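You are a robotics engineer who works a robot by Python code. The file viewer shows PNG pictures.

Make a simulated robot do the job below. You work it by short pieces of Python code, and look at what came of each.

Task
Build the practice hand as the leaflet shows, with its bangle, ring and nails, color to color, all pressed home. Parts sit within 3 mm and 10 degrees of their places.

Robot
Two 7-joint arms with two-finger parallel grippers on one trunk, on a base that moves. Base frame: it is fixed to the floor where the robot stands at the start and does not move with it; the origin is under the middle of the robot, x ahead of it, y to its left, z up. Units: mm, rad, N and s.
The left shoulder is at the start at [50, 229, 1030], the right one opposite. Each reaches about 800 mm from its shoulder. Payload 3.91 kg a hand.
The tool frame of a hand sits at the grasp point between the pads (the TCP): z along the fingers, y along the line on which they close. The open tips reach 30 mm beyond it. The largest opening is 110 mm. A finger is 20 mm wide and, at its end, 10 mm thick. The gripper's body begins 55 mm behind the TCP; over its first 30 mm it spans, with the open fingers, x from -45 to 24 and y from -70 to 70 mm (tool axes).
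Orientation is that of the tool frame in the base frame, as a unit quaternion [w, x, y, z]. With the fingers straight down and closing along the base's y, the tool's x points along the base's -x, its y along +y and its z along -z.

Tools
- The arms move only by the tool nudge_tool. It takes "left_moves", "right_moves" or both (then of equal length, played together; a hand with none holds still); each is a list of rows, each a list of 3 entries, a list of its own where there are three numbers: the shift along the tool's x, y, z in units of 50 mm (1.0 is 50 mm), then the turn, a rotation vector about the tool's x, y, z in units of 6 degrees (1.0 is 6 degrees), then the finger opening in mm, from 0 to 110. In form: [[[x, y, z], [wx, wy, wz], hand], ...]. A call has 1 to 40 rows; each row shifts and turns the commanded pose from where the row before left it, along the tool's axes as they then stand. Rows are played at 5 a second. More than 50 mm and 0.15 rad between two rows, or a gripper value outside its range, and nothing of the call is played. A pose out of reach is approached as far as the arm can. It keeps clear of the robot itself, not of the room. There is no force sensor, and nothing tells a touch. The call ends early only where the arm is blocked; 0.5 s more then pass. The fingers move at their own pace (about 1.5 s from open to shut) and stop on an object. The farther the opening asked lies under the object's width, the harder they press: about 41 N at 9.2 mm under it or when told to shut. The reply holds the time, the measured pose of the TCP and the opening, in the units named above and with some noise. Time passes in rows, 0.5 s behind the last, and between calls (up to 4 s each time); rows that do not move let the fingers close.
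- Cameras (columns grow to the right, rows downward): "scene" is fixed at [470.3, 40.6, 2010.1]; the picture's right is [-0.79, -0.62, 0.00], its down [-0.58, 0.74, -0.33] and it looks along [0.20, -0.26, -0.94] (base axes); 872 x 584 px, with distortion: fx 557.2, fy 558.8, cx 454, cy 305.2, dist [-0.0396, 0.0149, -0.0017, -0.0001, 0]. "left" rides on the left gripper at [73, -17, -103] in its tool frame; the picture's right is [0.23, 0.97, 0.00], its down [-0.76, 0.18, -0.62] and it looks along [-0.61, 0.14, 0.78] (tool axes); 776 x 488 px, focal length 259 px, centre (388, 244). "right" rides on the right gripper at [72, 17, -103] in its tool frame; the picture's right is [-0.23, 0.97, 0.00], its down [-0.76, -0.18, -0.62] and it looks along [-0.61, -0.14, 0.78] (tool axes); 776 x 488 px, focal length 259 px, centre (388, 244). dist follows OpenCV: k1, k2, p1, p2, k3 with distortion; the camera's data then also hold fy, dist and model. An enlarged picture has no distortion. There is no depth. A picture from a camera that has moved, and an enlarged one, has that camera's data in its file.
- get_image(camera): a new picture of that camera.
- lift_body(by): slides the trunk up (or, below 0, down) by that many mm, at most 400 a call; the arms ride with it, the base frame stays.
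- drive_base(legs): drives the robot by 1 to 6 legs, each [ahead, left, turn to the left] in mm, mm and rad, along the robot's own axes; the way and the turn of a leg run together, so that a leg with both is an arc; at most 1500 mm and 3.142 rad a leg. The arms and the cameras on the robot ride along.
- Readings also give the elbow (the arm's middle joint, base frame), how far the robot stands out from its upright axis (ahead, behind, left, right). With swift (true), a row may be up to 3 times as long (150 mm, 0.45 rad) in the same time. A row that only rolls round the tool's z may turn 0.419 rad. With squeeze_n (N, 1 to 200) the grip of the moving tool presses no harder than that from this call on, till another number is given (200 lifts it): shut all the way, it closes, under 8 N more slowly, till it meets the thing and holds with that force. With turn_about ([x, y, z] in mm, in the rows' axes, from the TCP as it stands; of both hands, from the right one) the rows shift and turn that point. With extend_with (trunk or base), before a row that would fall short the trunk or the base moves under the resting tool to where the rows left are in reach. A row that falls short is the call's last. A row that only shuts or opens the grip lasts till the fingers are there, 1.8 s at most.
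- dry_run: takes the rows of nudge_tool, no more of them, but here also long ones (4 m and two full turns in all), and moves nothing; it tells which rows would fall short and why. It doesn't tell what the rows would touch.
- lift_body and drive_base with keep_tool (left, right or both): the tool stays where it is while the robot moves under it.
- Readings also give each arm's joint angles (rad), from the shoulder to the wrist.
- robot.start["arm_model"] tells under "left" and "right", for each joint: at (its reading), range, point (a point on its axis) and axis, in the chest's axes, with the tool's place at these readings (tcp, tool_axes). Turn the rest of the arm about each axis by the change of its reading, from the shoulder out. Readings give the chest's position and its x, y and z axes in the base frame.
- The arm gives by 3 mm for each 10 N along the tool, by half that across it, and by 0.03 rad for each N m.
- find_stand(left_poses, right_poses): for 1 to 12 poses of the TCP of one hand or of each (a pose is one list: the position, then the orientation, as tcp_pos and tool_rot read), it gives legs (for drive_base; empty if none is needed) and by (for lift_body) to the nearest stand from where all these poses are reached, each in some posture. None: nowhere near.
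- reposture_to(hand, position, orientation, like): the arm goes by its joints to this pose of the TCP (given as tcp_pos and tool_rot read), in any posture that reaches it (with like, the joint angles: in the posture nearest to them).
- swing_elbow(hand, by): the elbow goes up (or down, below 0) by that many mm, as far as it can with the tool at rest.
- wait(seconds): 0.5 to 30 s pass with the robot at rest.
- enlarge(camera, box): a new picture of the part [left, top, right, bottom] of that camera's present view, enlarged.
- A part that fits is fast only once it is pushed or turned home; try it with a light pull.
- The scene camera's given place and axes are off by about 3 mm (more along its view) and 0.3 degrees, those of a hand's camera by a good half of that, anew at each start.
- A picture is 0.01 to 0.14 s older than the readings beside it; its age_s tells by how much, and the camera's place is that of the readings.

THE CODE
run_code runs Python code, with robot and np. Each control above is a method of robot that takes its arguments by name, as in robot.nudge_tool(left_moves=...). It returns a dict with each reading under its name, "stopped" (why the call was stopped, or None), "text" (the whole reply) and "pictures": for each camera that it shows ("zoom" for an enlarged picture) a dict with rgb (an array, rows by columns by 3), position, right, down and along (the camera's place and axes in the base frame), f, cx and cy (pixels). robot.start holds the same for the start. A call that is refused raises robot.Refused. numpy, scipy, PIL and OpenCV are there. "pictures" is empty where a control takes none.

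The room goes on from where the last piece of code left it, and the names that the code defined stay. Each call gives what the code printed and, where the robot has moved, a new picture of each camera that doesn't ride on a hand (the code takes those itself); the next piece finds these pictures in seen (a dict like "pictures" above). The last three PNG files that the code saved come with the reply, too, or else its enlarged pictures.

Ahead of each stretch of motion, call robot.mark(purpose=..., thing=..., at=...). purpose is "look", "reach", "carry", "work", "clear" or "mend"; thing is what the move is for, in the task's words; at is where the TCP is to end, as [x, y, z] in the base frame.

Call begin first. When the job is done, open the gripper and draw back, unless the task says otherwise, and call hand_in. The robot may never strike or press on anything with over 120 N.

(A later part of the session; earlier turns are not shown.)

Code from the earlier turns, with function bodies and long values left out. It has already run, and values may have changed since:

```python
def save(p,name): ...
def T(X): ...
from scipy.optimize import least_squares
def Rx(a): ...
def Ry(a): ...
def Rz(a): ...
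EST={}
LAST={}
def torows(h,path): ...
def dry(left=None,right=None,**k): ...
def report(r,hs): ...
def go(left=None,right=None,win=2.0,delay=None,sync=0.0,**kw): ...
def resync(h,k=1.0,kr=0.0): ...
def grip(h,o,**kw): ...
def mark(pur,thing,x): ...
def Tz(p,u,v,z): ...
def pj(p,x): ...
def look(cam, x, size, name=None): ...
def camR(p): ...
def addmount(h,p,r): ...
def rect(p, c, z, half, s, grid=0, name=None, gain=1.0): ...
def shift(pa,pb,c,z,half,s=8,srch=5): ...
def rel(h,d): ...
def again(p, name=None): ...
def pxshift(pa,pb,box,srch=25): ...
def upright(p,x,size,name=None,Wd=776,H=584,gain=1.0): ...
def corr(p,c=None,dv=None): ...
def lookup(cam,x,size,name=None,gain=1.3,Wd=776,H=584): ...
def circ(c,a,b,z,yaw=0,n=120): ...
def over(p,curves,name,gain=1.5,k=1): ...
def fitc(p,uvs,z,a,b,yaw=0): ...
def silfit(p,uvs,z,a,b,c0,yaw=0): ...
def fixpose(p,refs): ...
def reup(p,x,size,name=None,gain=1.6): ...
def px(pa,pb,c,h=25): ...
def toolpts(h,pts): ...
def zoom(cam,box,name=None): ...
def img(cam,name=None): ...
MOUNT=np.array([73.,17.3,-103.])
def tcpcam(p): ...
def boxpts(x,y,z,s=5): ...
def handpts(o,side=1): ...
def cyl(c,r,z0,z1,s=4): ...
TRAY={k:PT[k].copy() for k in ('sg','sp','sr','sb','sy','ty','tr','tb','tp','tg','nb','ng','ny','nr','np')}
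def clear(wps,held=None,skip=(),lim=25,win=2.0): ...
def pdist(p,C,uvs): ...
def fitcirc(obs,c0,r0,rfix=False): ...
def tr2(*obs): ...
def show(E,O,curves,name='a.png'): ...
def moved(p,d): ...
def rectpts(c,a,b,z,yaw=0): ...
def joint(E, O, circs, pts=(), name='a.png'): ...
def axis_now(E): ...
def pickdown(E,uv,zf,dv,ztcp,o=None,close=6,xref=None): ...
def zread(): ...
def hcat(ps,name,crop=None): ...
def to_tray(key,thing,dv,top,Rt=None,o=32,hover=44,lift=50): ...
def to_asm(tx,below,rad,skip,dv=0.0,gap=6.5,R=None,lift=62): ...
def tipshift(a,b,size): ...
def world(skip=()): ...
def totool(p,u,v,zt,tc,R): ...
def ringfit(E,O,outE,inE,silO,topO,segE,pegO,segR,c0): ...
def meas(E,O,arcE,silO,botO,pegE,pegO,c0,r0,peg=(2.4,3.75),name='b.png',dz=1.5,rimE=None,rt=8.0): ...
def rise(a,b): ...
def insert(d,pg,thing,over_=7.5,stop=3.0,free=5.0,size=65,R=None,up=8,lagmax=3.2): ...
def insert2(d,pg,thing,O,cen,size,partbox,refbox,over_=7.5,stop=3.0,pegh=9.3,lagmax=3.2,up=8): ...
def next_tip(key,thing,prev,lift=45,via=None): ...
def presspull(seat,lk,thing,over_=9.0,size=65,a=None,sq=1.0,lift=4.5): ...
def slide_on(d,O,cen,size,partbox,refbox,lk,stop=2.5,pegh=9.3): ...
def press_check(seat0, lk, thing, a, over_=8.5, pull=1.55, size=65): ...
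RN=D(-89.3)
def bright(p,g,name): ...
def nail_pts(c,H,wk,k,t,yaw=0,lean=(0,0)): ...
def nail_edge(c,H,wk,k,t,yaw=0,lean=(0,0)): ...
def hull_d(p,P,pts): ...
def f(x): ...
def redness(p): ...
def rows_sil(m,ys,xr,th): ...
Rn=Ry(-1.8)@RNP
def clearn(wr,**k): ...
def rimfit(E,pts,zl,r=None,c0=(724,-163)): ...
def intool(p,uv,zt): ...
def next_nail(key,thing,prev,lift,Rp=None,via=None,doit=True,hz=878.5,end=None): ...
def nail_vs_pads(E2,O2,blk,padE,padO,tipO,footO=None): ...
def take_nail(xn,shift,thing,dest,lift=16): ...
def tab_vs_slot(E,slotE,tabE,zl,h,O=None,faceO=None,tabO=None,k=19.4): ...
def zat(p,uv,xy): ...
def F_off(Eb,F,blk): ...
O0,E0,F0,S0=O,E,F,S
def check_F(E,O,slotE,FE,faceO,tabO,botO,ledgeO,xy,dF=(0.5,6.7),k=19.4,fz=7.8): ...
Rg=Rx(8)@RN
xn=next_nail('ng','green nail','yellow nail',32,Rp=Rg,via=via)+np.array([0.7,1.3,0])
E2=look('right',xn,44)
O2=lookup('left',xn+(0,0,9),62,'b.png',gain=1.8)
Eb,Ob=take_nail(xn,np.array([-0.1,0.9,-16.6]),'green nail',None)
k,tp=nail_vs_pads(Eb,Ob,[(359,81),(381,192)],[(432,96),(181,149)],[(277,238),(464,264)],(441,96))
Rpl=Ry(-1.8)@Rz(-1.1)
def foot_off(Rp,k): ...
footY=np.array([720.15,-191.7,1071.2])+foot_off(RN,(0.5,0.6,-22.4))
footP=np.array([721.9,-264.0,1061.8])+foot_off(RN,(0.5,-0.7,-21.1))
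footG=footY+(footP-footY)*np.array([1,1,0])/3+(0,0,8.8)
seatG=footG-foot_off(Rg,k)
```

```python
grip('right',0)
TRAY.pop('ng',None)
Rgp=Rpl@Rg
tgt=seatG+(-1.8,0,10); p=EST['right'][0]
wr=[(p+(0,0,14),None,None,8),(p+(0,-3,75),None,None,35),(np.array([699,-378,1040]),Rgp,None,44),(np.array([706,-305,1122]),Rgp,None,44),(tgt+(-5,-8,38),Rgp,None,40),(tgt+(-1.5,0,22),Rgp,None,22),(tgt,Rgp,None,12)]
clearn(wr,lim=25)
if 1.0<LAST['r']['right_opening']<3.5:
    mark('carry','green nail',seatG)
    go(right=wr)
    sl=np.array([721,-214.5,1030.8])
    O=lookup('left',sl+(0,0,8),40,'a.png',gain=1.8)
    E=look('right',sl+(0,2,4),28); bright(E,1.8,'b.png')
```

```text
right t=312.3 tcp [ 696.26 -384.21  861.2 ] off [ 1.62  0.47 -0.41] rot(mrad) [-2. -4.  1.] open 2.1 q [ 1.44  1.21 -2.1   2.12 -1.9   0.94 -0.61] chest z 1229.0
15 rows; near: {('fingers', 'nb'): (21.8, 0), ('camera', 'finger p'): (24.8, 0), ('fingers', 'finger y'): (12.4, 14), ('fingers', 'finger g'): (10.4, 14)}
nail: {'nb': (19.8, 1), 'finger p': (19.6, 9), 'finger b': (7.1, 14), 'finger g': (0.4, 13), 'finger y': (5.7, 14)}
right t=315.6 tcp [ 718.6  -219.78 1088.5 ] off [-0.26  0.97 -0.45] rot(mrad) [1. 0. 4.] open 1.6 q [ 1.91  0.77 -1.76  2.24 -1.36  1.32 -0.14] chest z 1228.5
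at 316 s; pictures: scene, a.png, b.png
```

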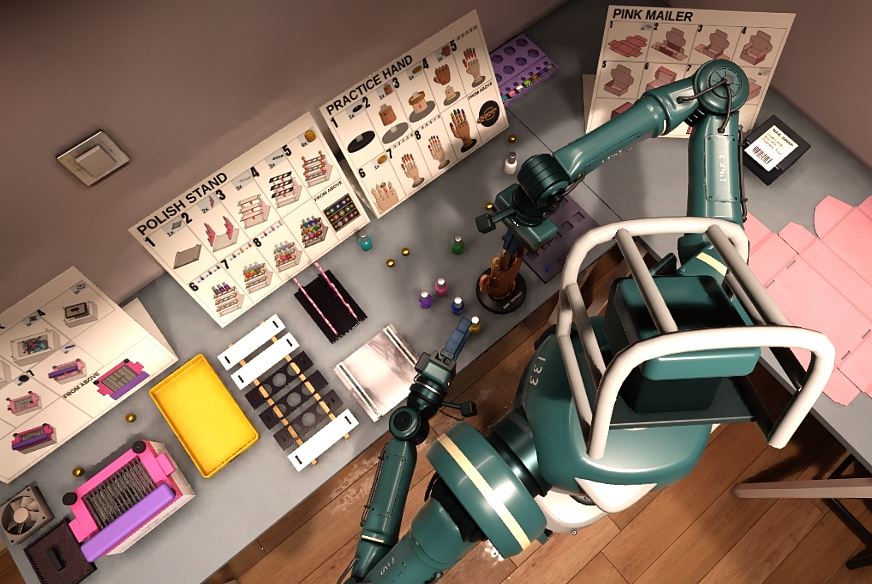

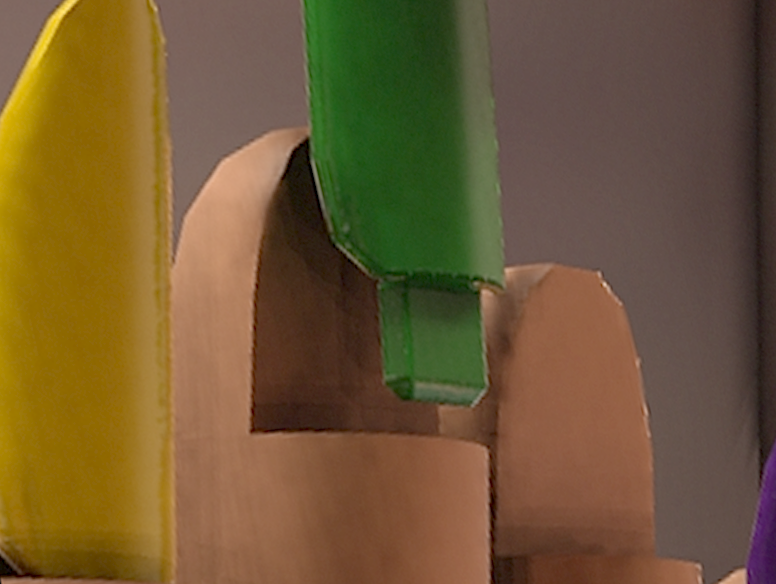

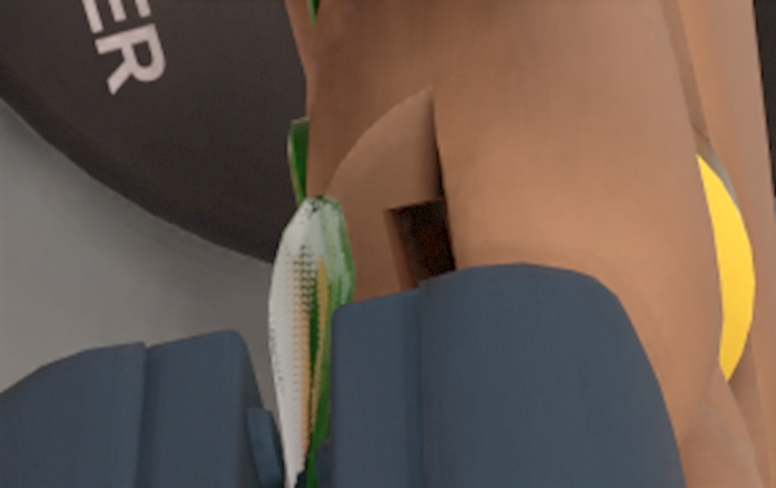

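```python
def relF(p,F,padb,R,zF):
    # F in the tool frame, with the back pad's corner as reference
    tc=T(p['position'])-R@MOUNT; a=totool(p,*F,zF,tc,R); b=totool(p,*padb,30,tc,R); return np.round(a-b,2)
print('green pick ',relF(Eb,(340,40),(432,96),Rg,50.0),' opening 11.8')
print('green now  ',relF(E,(322,199),(333,313),Rgp,50.0),' opening 1.6')
print('yellow now ',relF(E0,(404,266),(426,398),Rn,50.6),' opening 2.1')
Ow=lookup('left',sl+(0,0,22),60,'a.png',gain=1.8)
Ew=look('right',sl+(0,0,14),28); bright(Ew,1.8,'b.png')
zoom('scene',[490,215,540,265],'c.png');
```

```text
green pick  [-4.69 -6.08 20.  ]  opening 11.8
green now   [-4.62 -1.5  20.  ]  opening 1.6
yellow now  [-4.03 -1.82 20.6 ]  opening 2.1
at 316 s; pictures: a.png, b.png, c.png
```

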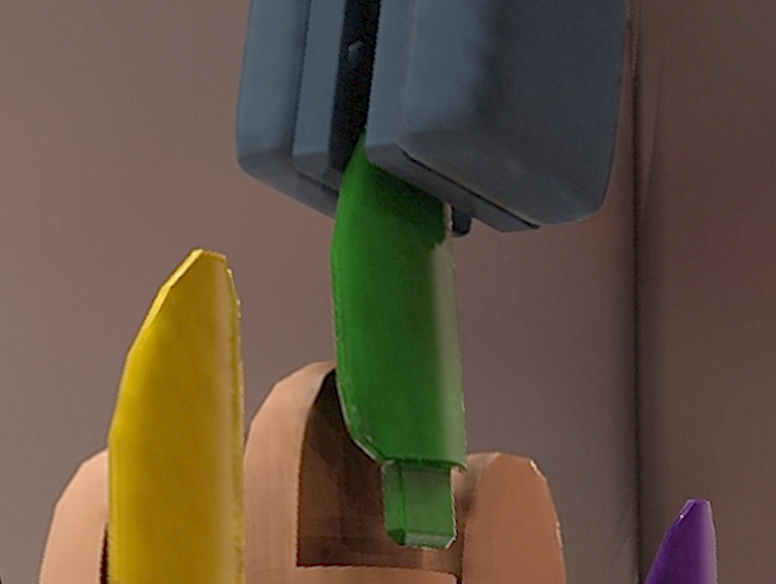

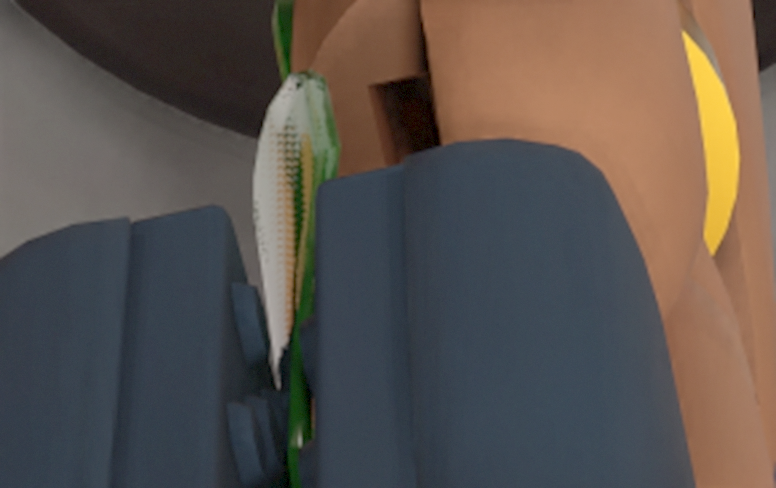

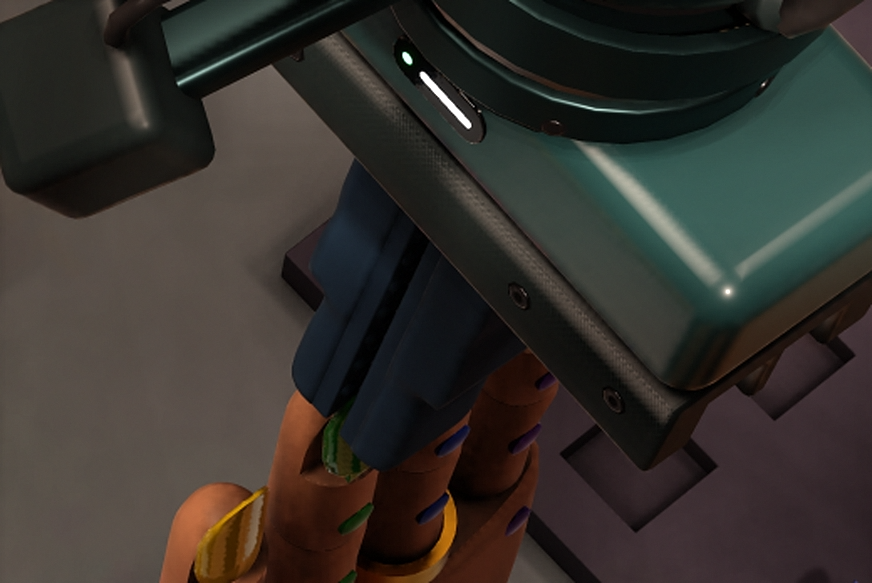

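```python
d,h=check_F(E,O,[(384,209),(442,199)],(322,199),(251,439),(384,487),(436,403),(251,432),(718,-215),dF=(0.5+0.3+0.43,6.6+0.22))
p0,R0=EST['right'][0].copy(),EST['right'][1].copy()
piv=p0+foot_off(Rg,k)+(0,0,-6); dR=Ry(-2.7)@Rx(1.6)
p1=piv+dR@(p0-piv)+np.array([d[0]-0.4,d[1],-(h-1.6)]); print(p1-p0,h)
```

```text
h 2.11 slot corners [[720.93, -212.2], [723.38, -212.34]] move [ 4.24 -0.84] side view wants -3.02 hand view gives -2.98
[ 1.15 -2.44 -0.82] 2.106705647077888
at 316 s; pictures: none, as the robot has not moved
```

```python
Rgp2=dR@R0
go(right=[(p1+(0,0,0.3),Rgp2,None,3,1.5)],win=1.0)
O=lookup('left',sl+(0,0,8),40,'a.png',gain=1.8)
E=look('right',sl+(0,2,4),28); bright(E,1.8,'b.png')
```

```text
right t=316.7 tcp [ 720.12 -222.   1089.2 ] off [0.11 1.19 0.77] rot(mrad) [6. 2. 6.] open 0.0 q [ 1.91  0.81 -1.75  2.27 -1.41  1.29 -0.14] chest z 1228.5
at 318 s; pictures: scene, a.png, b.png
```

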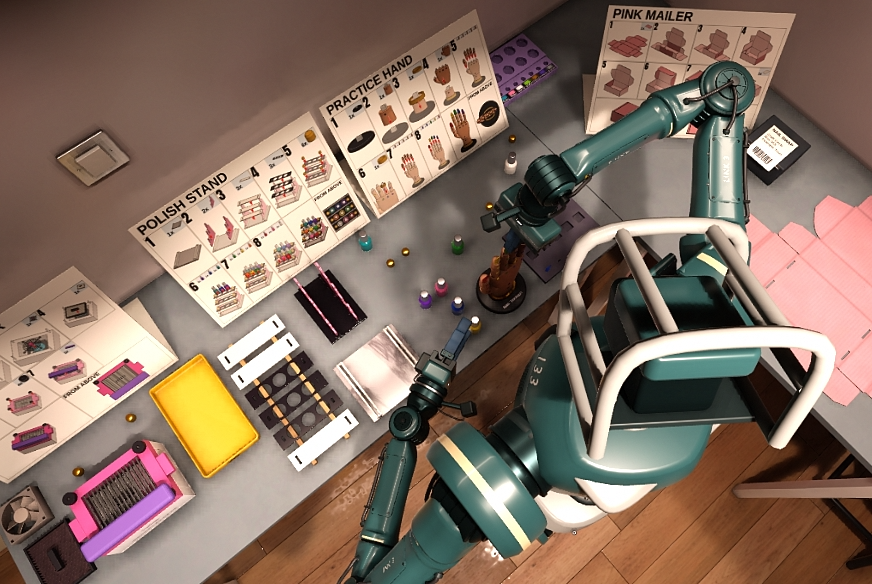

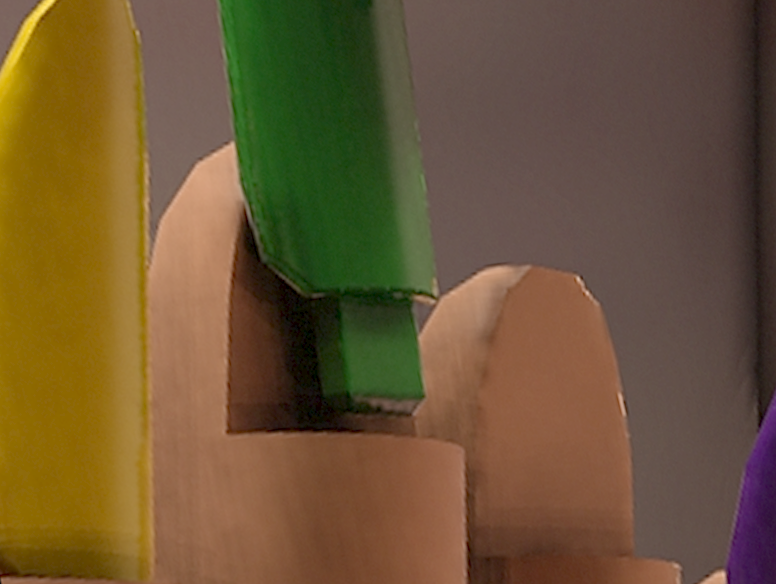

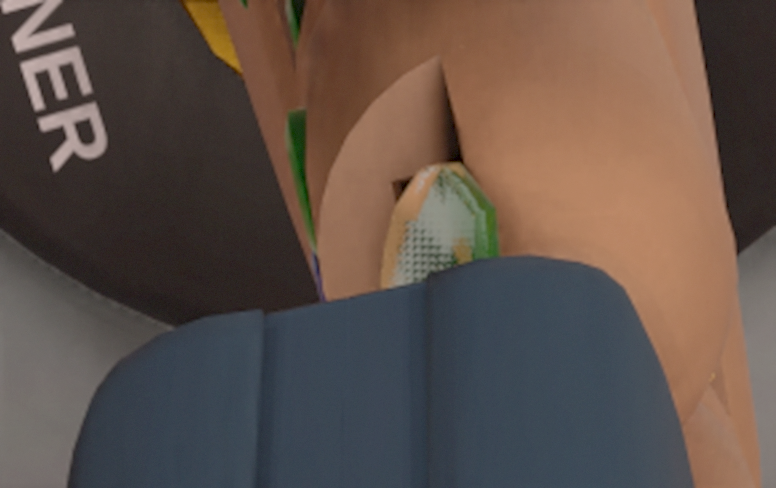

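```python
Ow=lookup('left',sl+(0,0,22),60,'a.png',gain=1.8)
Ew=look('right',sl+(0,0,24),60); bright(Ew,1.8,'b.png')
zoom('scene',[490,225,540,275],'c.png');
print(LAST['r']['text'])
```

```text
clock: 316.7
left_tcp_pos: [636.6, -190.9, 981.9]
left_tool_rot: [0.057, -0.057, 0.706, -0.704]
left_opening: 55.9
left_joint angles: [-0.216, 0.901, -0.639, 2.265, 2.402, -0.288, -0.335]
left_elbow: [472.8, 261.7, 1028.1]
right_tcp_pos: [655.0, -372.6, 1089.2]
right_tool_rot: [-0.024, 0.775, 0.625, 0.092]
right_opening: 0.0
right_joint angles: [1.906, 0.808, -1.754, 2.269, -1.407, 1.288, -0.141]
right_elbow: [509.4, -672.4, 1301.6]
right joints allow a turn about the tool's z of: [3.142, -2.793]
trunk travel left (down, up): [-450.0, 53.0]
robot x, y, heading: [345.9, -184.8, -0.226]
stands out: [395.0, 295.0, 536.0, 503.0]
chest position: [345.8, -185.3, 1228.5]
chest axes: [[0.9748, -0.2232, 0.0004], [0.2232, 0.9748, 0.0], [-0.0004, 0.0001, 1.0]]
at 318 s; pictures: a.png, b.png, c.png
```

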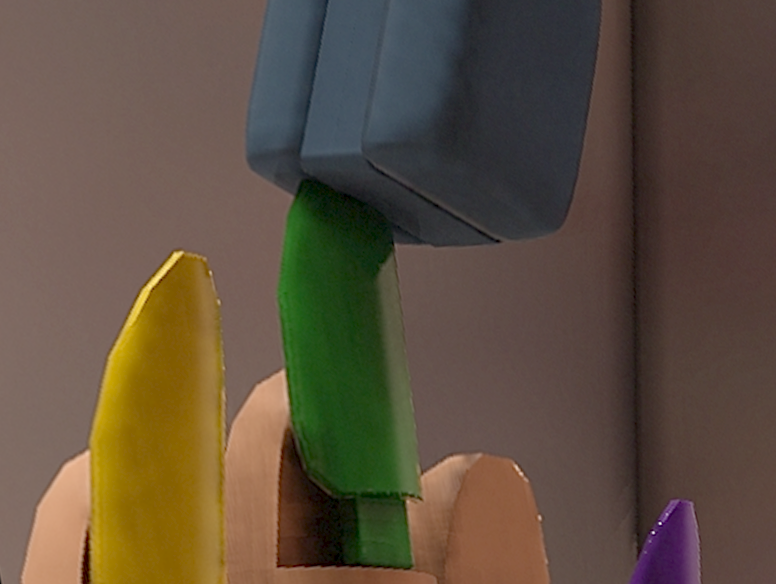

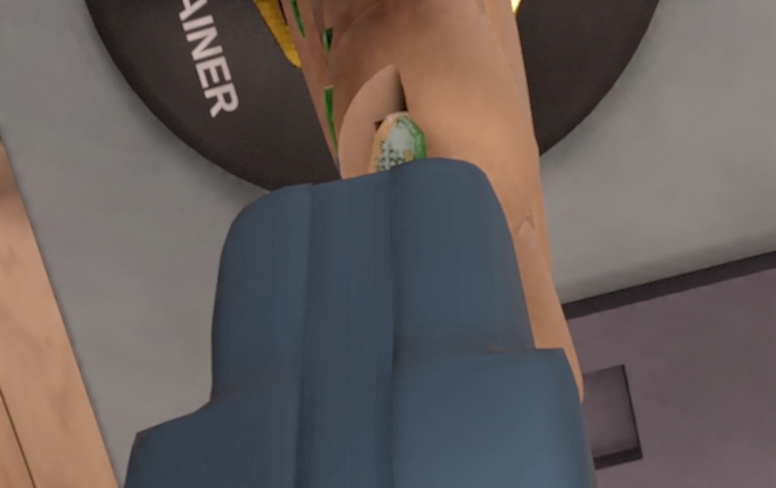

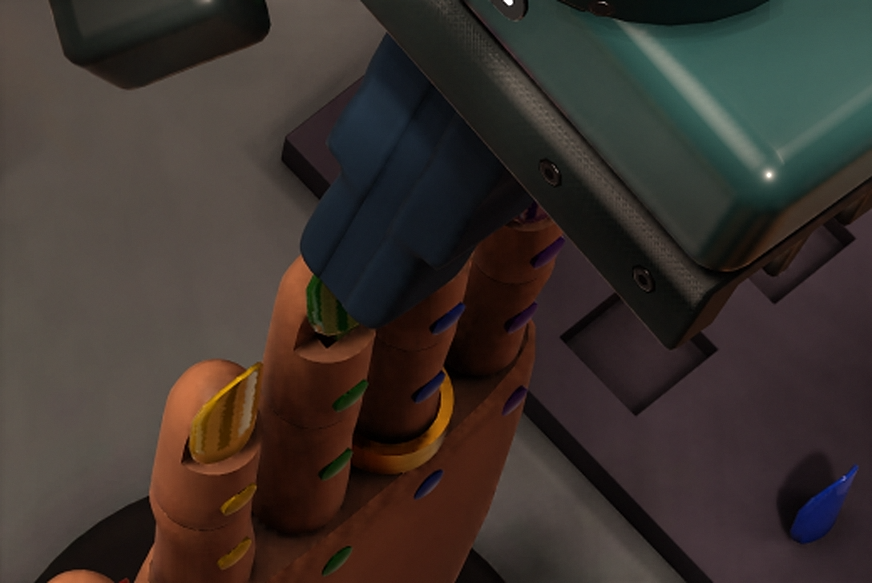

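```python
O=lookup('left',sl+(0,0,8),40,'a.png',gain=1.8)
Ot=lookup('left',sl+(0,0,30),40,'c.png',gain=2.0)
E=look('right',sl+(0,2,4),28); bright(E,1.8,'b.png')
r=robot.get_image(camera='left'); print({k_:v for k_,v in r.items() if k_ not in('pictures','text')})
```

```text
{'stopped': None, 'taken': ''}
at 318 s; pictures: a.png, c.png, b.png
```

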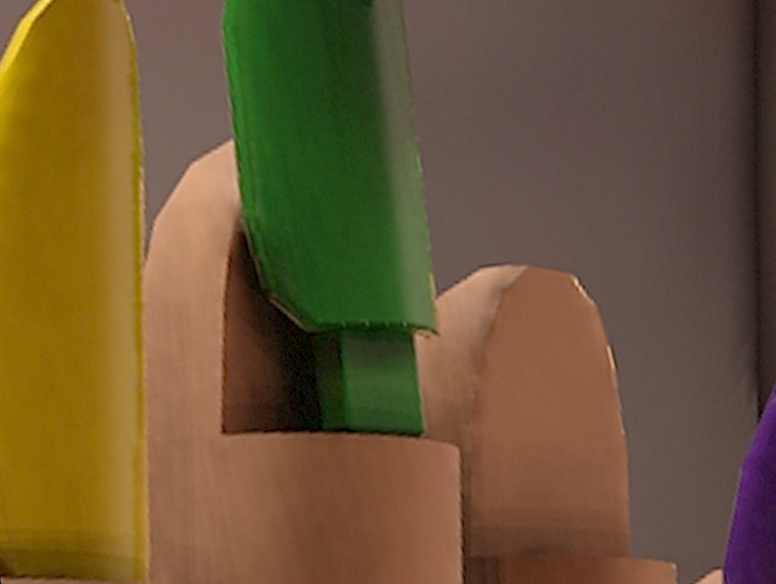

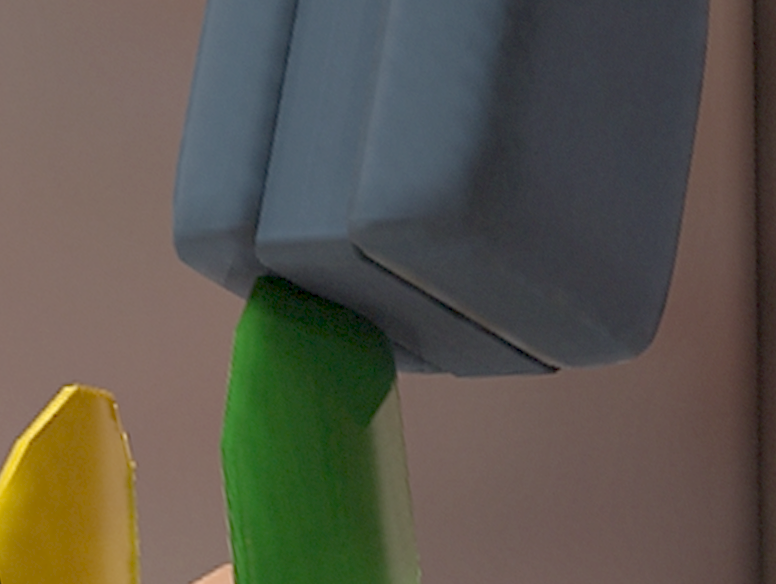

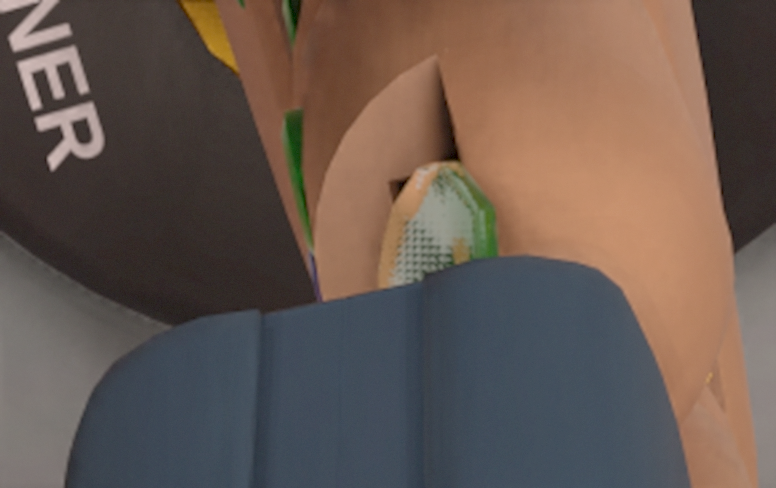

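```python
R=EST['right'][1]; tc=tcpcam(E)
# tool offset from pad features in the side picture
feat=[((10,2.9,30),(257,247)),((10,-2.9,30),(350,241)),((-10,-2.9,30),(556,371))]
def ff(x): return np.r_[np.concatenate([pj(Ot,tc+x+R@np.array(a,float))[0]-b for a,b in feat]),x/0.3]
s=least_squares(ff,np.zeros(3)); tcO=tc+s.x; print(s.x,np.round(s.fun,1))
for n,uv in [('rim+v',(258,276)),('ridge',(345,312)),('right',(393,348))]:
    q=totool(Ot,*uv,30,tcO,R); print(n,'tool',q,'table',tcO+R@q)
F,e=tr2((E,443,164),(O,270,298)); print('F',F,e,R.T@(F-tc))
K,e=tr2((E,497,207),(O,245,218)); print('knee',K,e,R.T@(K-tc))
zl=zat(O,(221,432),(724.5,-206))[2]; print(zl,Tz(E,388,181,zl),Tz(E,436,54,zl))
```

```text
[0.45 0.25 1.24] [-1.8  0.8 -2.9  1.7  5.3 -1.9  1.5  0.8  4.1]
rim+v tool [ 6.    5.63 30.  ] table [ 727.   -211.34 1061.82]
ridge tool [ 0.11  4.19 30.  ] table [ 725.59 -217.13 1060.73]
right tool [-5.66  5.09 30.  ] table [ 726.52 -222.83 1059.84]
F [ 724.17 -208.87 1038.15] 0.2 [ 4.94  1.44 52.3 ]
knee [ 726.11 -209.75 1042.58] 0.46 [ 4.81  3.74 47.96]
1031.015535775841 [ 721.52 -210.94 1031.02] [ 724.65 -206.29 1031.02]
at 318 s; pictures: none, as the robot has not moved
```

```python
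p0,R0=EST['right'][0].copy(),EST['right'][1].copy()
pivrel=np.array([721.7,-215.2,1030.8])-tc; print(pivrel)
dR=Ry(-4.0)@Rx(-1.2); p1=p0+pivrel-dR@pivrel; print(p1-p0)
mark('mend','green nail',p1)
go(right=[(p1,dR@R0,None,1.5)],win=1.0)
O=lookup('left',sl+(0,0,8),40,gain=1.8)
Ot=lookup('left',sl+(0,0,30),40,gain=2.0); hcat([O,Ot],'a.png',(60,720))
E=look('right',sl+(0,2,4),28); bright(E,1.8,'b.png')
```

```text
[  3.14   7.26 -57.82]
[-4.04  1.21 -0.22]
right t=318.9 tcp [ 716.57 -221.25 1089.3 ] off [0.6  0.72 1.09] rot(mrad) [-0.  4.  4.] open 0.0 q [ 1.93  0.8  -1.76  2.32 -1.48  1.29 -0.07] chest z 1228.6
at 319 s; pictures: scene, a.png, b.png
```

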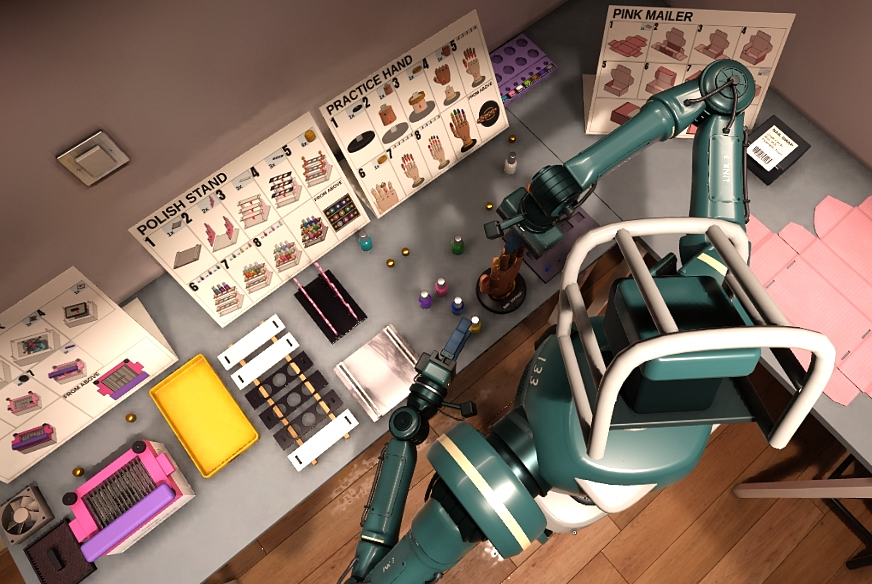

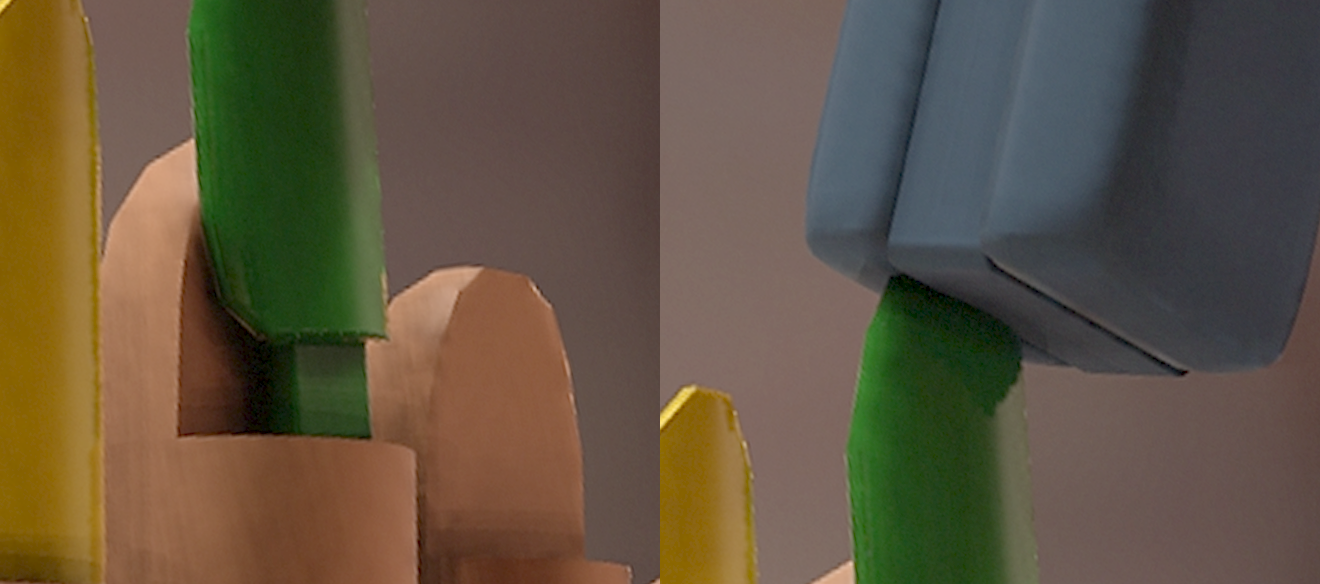

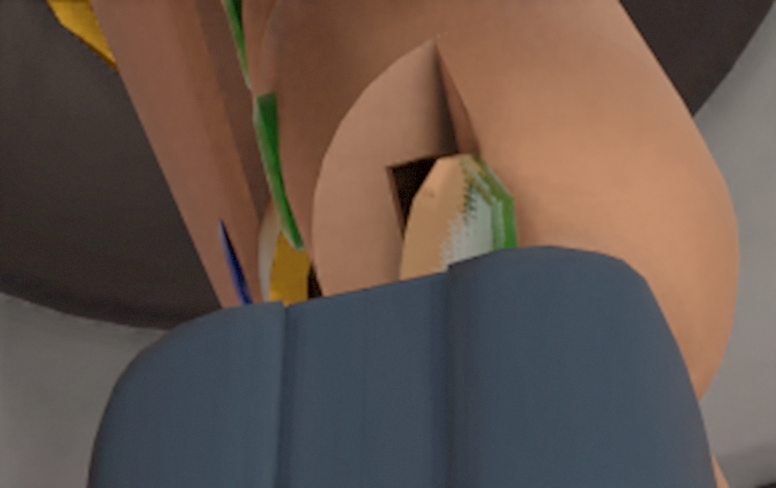

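```python
p0,R0=EST['right'][0].copy(),EST['right'][1].copy()
pivrel=dR@pivrel
dR=Ry(-3.5); p1=p0+pivrel-dR@pivrel+np.array([0.15,0,0]); print(p1-p0)
go(right=[(p1,dR@R0,None,1.5)],win=1.0)
O=lookup('left',sl+(0,0,8),40,gain=1.8)
Ot=lookup('left',sl+(0,0,30),40,gain=2.0); hcat([O,Ot],'a.png',(60,720))
E=look('right',sl+(0,2,4),28); bright(E,1.8,'b.png')
```

```text
[-3.35  0.   -0.55]
right t=320.0 tcp [ 712.31 -221.89 1087.8 ] off [-0.31  0.09  0.13] rot(mrad) [-3.  3.  6.] open 0.0 q [ 1.93  0.8  -1.77  2.37 -1.56  1.29 -0.02] chest z 1228.6
at 320 s; pictures: scene, a.png, b.png
```

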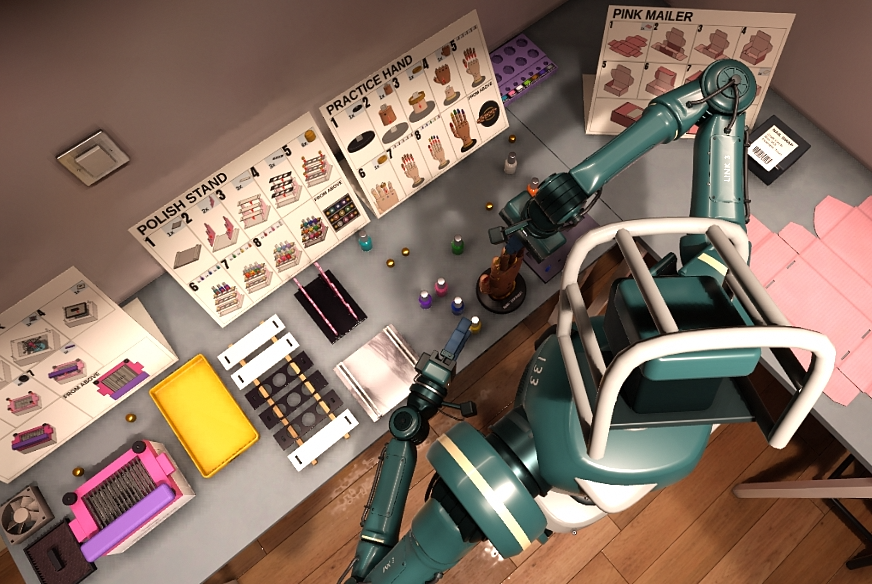

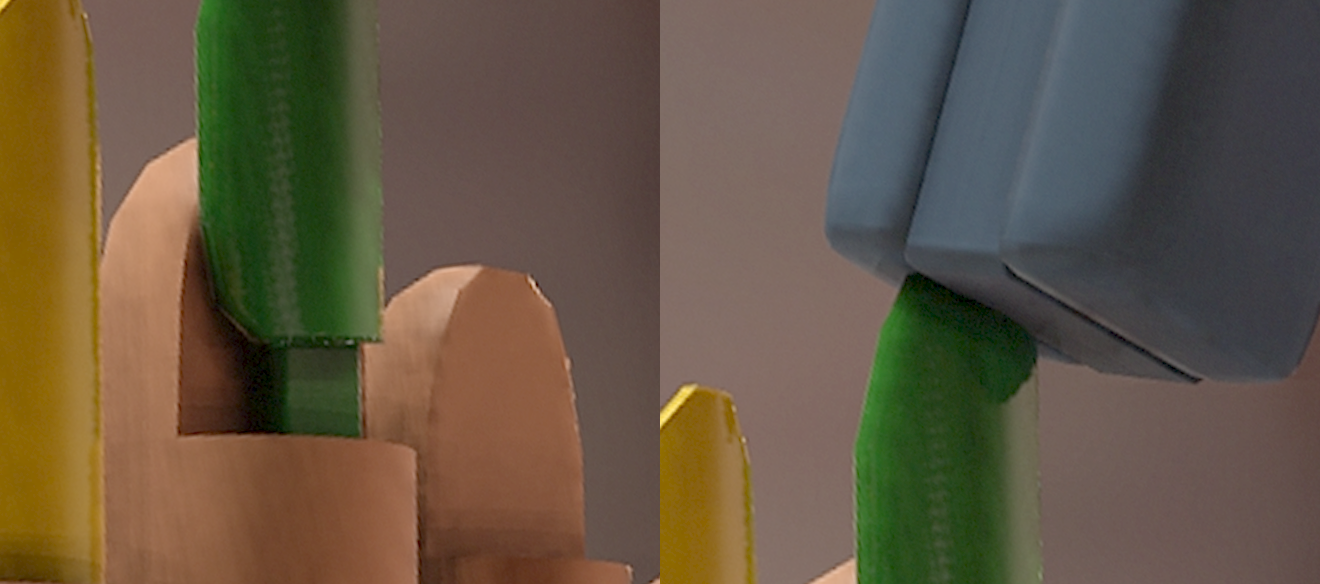

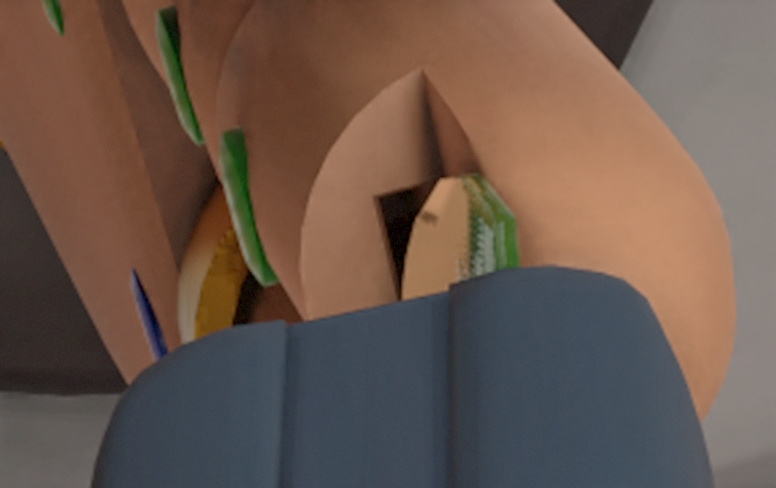

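```python
d,h=check_F(E,O,[(374,197)],(455,179),(238,426),(320,422),(371,460),(238,435),(721.5,-215),dF=(0.5,6.6))
print(Tz(E,423,70,1031.0),Tz(E,443,178,1031.0),Tz(E,399,296,1031.0),Tz(E,455,179,1038.0),Tz(E,476,176,1042.4),Tz(E,516,222,1054))
```

```text
h -0.69 slot corners [[721.28, -211.54]] move [-0.89  0.95] side view wants -0.37 hand view gives 0.18
[ 724.47 -206.95 1031.  ] [ 724.28 -211.51 1031.  ] [ 721.32 -215.86 1031.  ] [ 723.92 -209.73 1038.  ] [ 724.22 -208.61 1042.4 ] [ 723.83 -207.38 1054.  ]
at 320 s; pictures: none, as the robot has not moved
```

```python
p0,R0=EST['right'][0].copy(),EST['right'][1].copy()
pivrel=dR@pivrel; print(pivrel)
dR=Rz(2.5); p1=p0+pivrel-dR@pivrel+np.array([-0.5,0.6,-0.2]); print(p1-p0)
go(right=[(p1,dR@R0,None,1.5,1.2),(p1+(0,0,-1.8),None,None,1.2)],win=1.0)
O=lookup('left',sl+(0,0,8),40,gain=1.8)
Ot=lookup('left',sl+(0,0,30),40,gain=2.0); hcat([O,Ot],'a.png',(60,720))
E=look('right',sl+(0,2,4),28); bright(E,1.8,'b.png')
```

```text
[ 10.67   6.04 -57.05]
[-0.23  0.14 -0.2 ]
right t=321.0 tcp [ 713.54 -220.49 1086.6 ] off [1.15 1.34 0.93] rot(mrad) [ 3. -3. -3.] open 0.0 q [ 1.93  0.81 -1.77  2.38 -1.56  1.28 -0.05] chest z 1228.6
at 321 s; pictures: scene, a.png, b.png
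```

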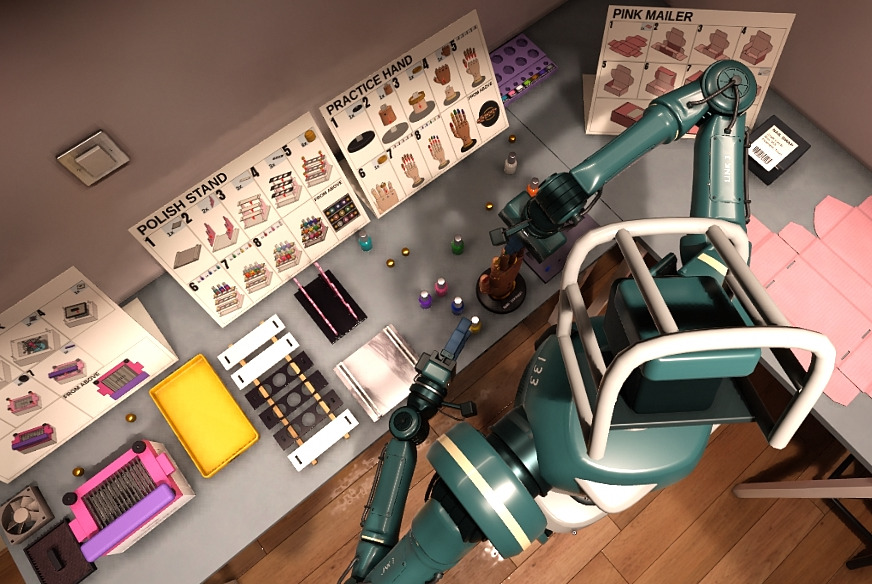

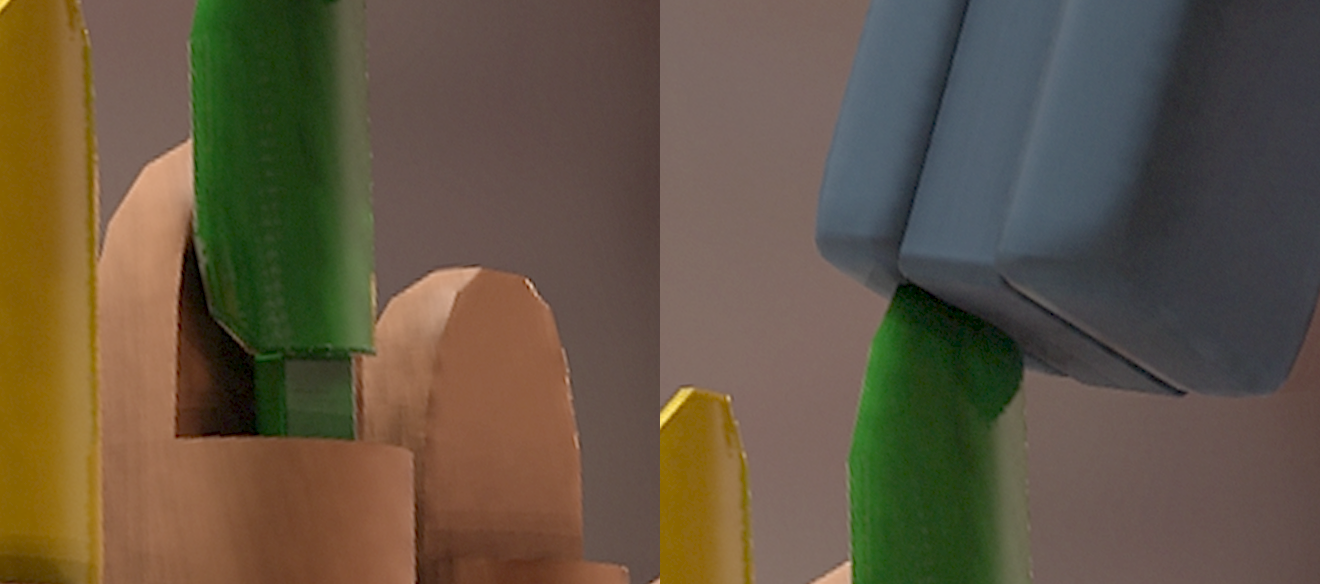

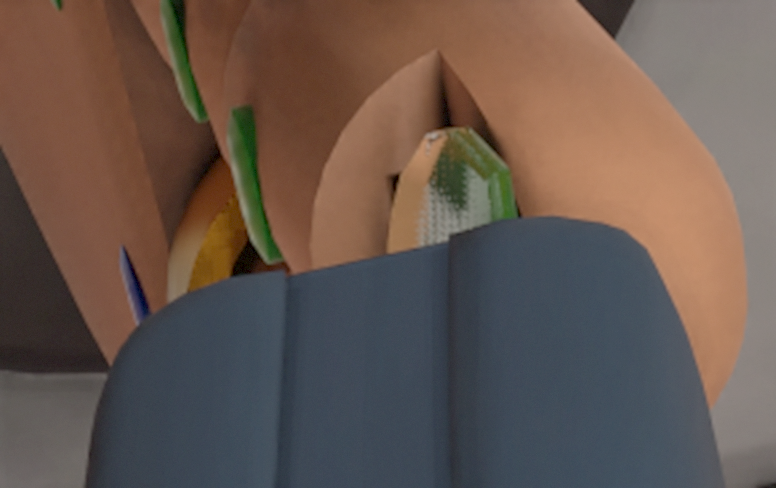

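```python
d,h=check_F(E,O,[(389,177)],(438,131),(236,424),(316,416),(366,471),(236,437),(721.5,-215),dF=(0.6,6.6))
print(Tz(E,439,50,1031.0),Tz(E,470,127,1042.0),Tz(E,510,170,1050.8))
```

```text
h -1.15 slot corners [[722.08, -210.91]] move [ 0.3  -0.47] side view wants -0.21 hand view gives 0.03
[ 725.16 -206.14 1031.  ] [ 724.31 -206.57 1042.  ] [ 724.27 -206.1  1050.8 ]
at 321 s; pictures: none, as the robot has not moved
```

```python
mark('work','green nail pressed home',rel('right',(0,0,-4)))
go(right=[(rel('right',(0.1,-0.2,-3.5)),None,None,1.5)],win=1.0)
O=lookup('left',sl+(0,0,8),40,gain=1.8)
Ot=lookup('left',sl+(0,0,30),40,gain=2.0); hcat([O,Ot],'a.png',(60,720))
E=look('right',sl+(0,2,4),28); bright(E,1.8,'b.png')
```

```text
right t=321.9 tcp [ 713.32 -220.43 1085.2 ] off [0.83 1.6  3.03] rot(mrad) [ 8. -4. -1.] open 0.0 q [ 1.92  0.81 -1.79  2.38 -1.58  1.26 -0.05] chest z 1232.5
at 322 s; pictures: scene, a.png, b.png
```

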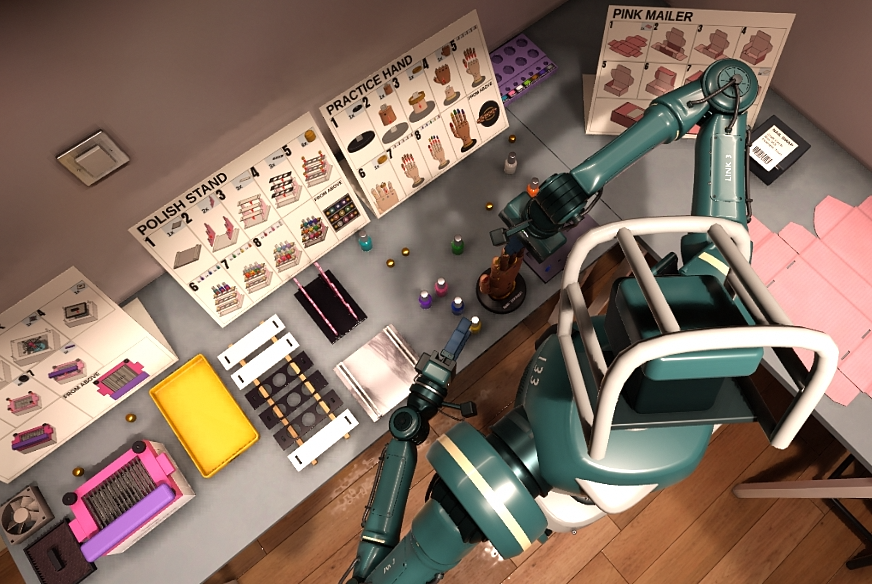

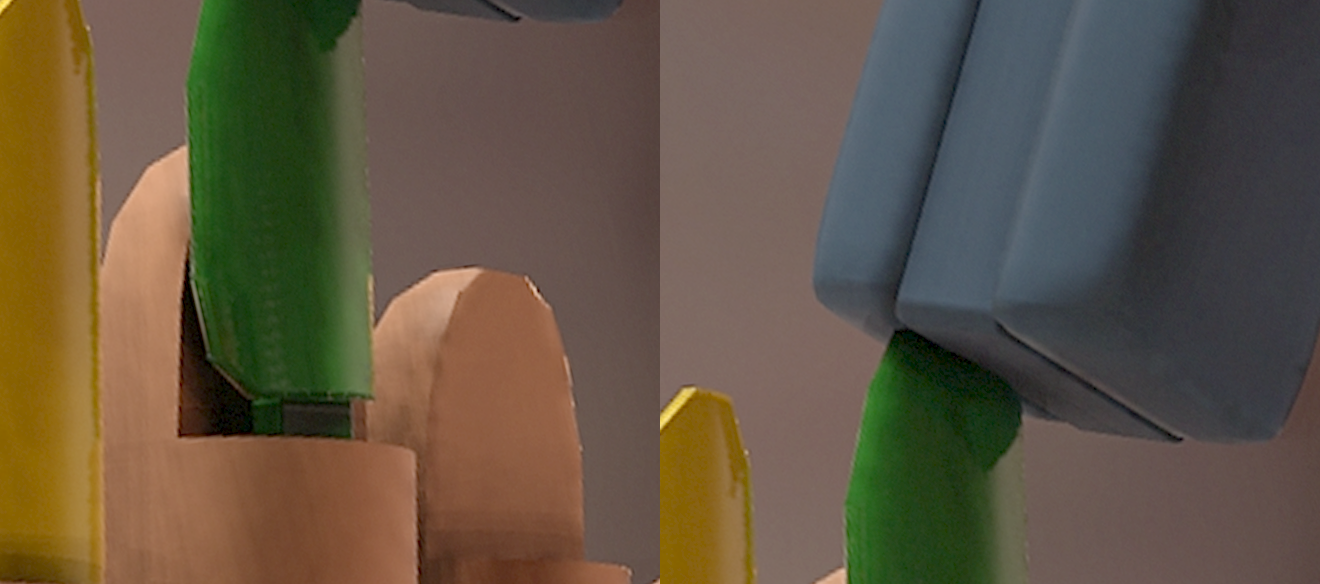

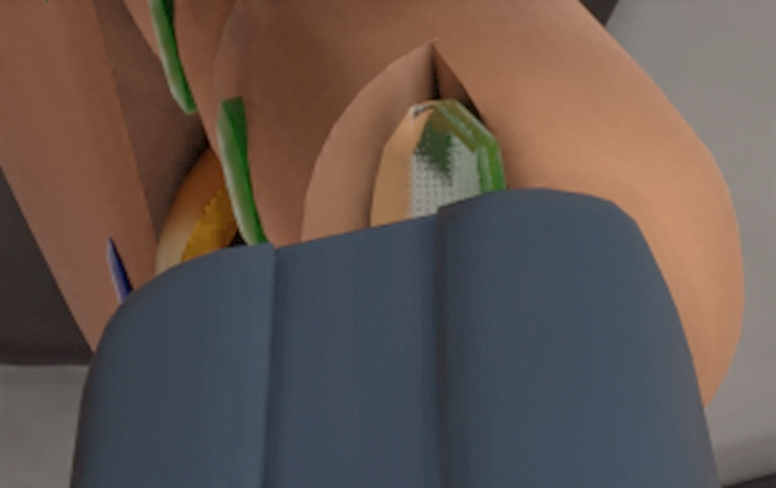

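```python
lk=sl+(0,0,14)
Ot2=lookup('left',sl+(0,0,30),40,gain=2.0); O2=lookup('left',sl+(0,0,8),40,gain=1.8)
print('pads',pxshift(Ot,Ot2,(200,200,700,450),30),'nail',pxshift(O,O2,(240,250,440,410),30),'finger',pxshift(O,O2,(440,430,520,570),30))
a=lookup('left',lk,45,gain=1.8)
p0=EST['right'][0].copy(); seat0=p0+(0,0,0.3)   # lag 2.7, gap 2.4
go(right=[(seat0-(0,0,6),None,None,2.5),(seat0-(0,0,6),None,None,4,2.0),(seat0-(0,0,1),None,None,4)],win=1.0); b=lookup('left',lk,45,gain=1.8)
hcat([a,b],'a.png',(140,700))
```

```text
pads (array([-0.  , -0.01]), 0.99) nail (array([ 0.03, -0.01]), 1.0) finger (array([ 0.01, -0.  ]), 1.0)
right t=323.6 tcp [ 713.31 -221.77 1083.2 ] off [0.82 0.26 1.73] rot(mrad) [10. -5. -4.] open 0.0 q [ 1.92  0.81 -1.79  2.38 -1.59  1.26 -0.05] chest z 1232.3
at 324 s; pictures: scene, a.png
```

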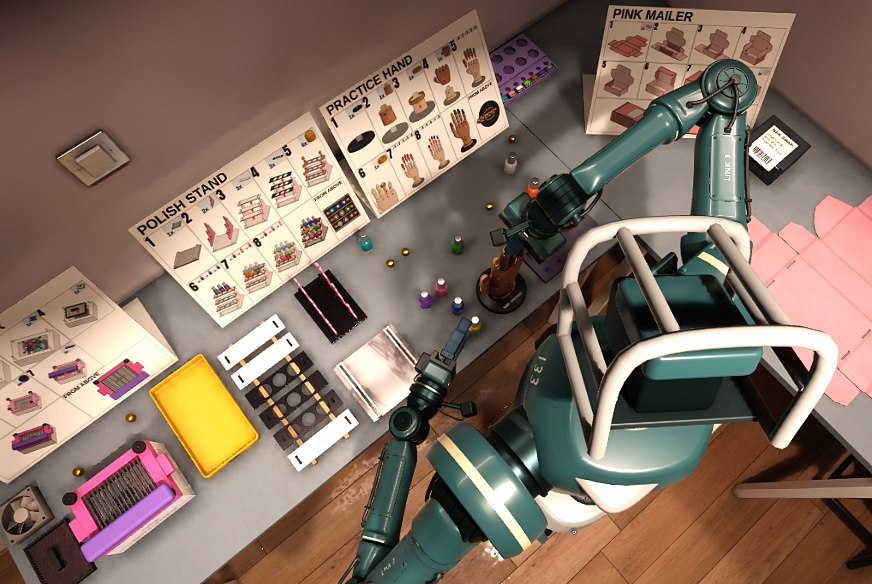

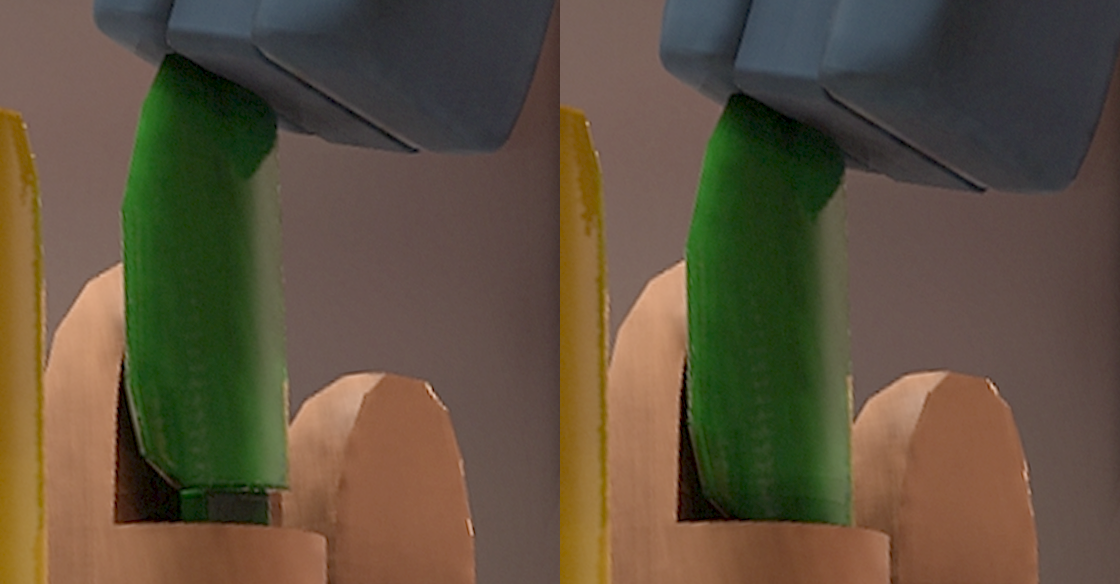

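```python
R=EST['right'][1]; ty_=R[:,1]; print(ty_)
seat0=seat0-1.7*ty_
mark('mend','green nail',seat0+(0,0,1.8))
go(right=[(seat0-(0,0,0.5),None,3.4,4,0.4)],win=0.5); b2=lookup('left',lk,45,gain=1.8)
go(right=[(seat0+(0,0,1.8),None,None,1.5)],win=1.0); c=lookup('left',lk,45,gain=1.8)
hcat([b,b2,c],'a.png',(140,640))
print('pads',pxshift(b2,c,(230,20,330,110),40),'nail',pxshift(b2,c,(250,400,440,520),40))
```

```text
[0.98 0.04 0.21]
right t=324.2 tcp [ 712.45 -220.22 1082.4 ] off [1.62 1.88 0.79] rot(mrad) [-1.  5.  0.] open 3.7 q [ 1.92  0.8  -1.79  2.38 -1.58  1.26 -0.04] chest z 1232.5
right t=325.1 tcp [ 711.65 -221.21 1082.1 ] off [ 0.82  0.88 -1.81] rot(mrad) [ 2.  5. -2.] open 3.7 q [ 1.92  0.81 -1.79  2.38 -1.58  1.26 -0.05] chest z 1232.1
pads (array([ 9.41, -2.22]), 0.98) nail (array([10.3, -3.6]), 0.98)
at 325 s; pictures: scene, a.png
```

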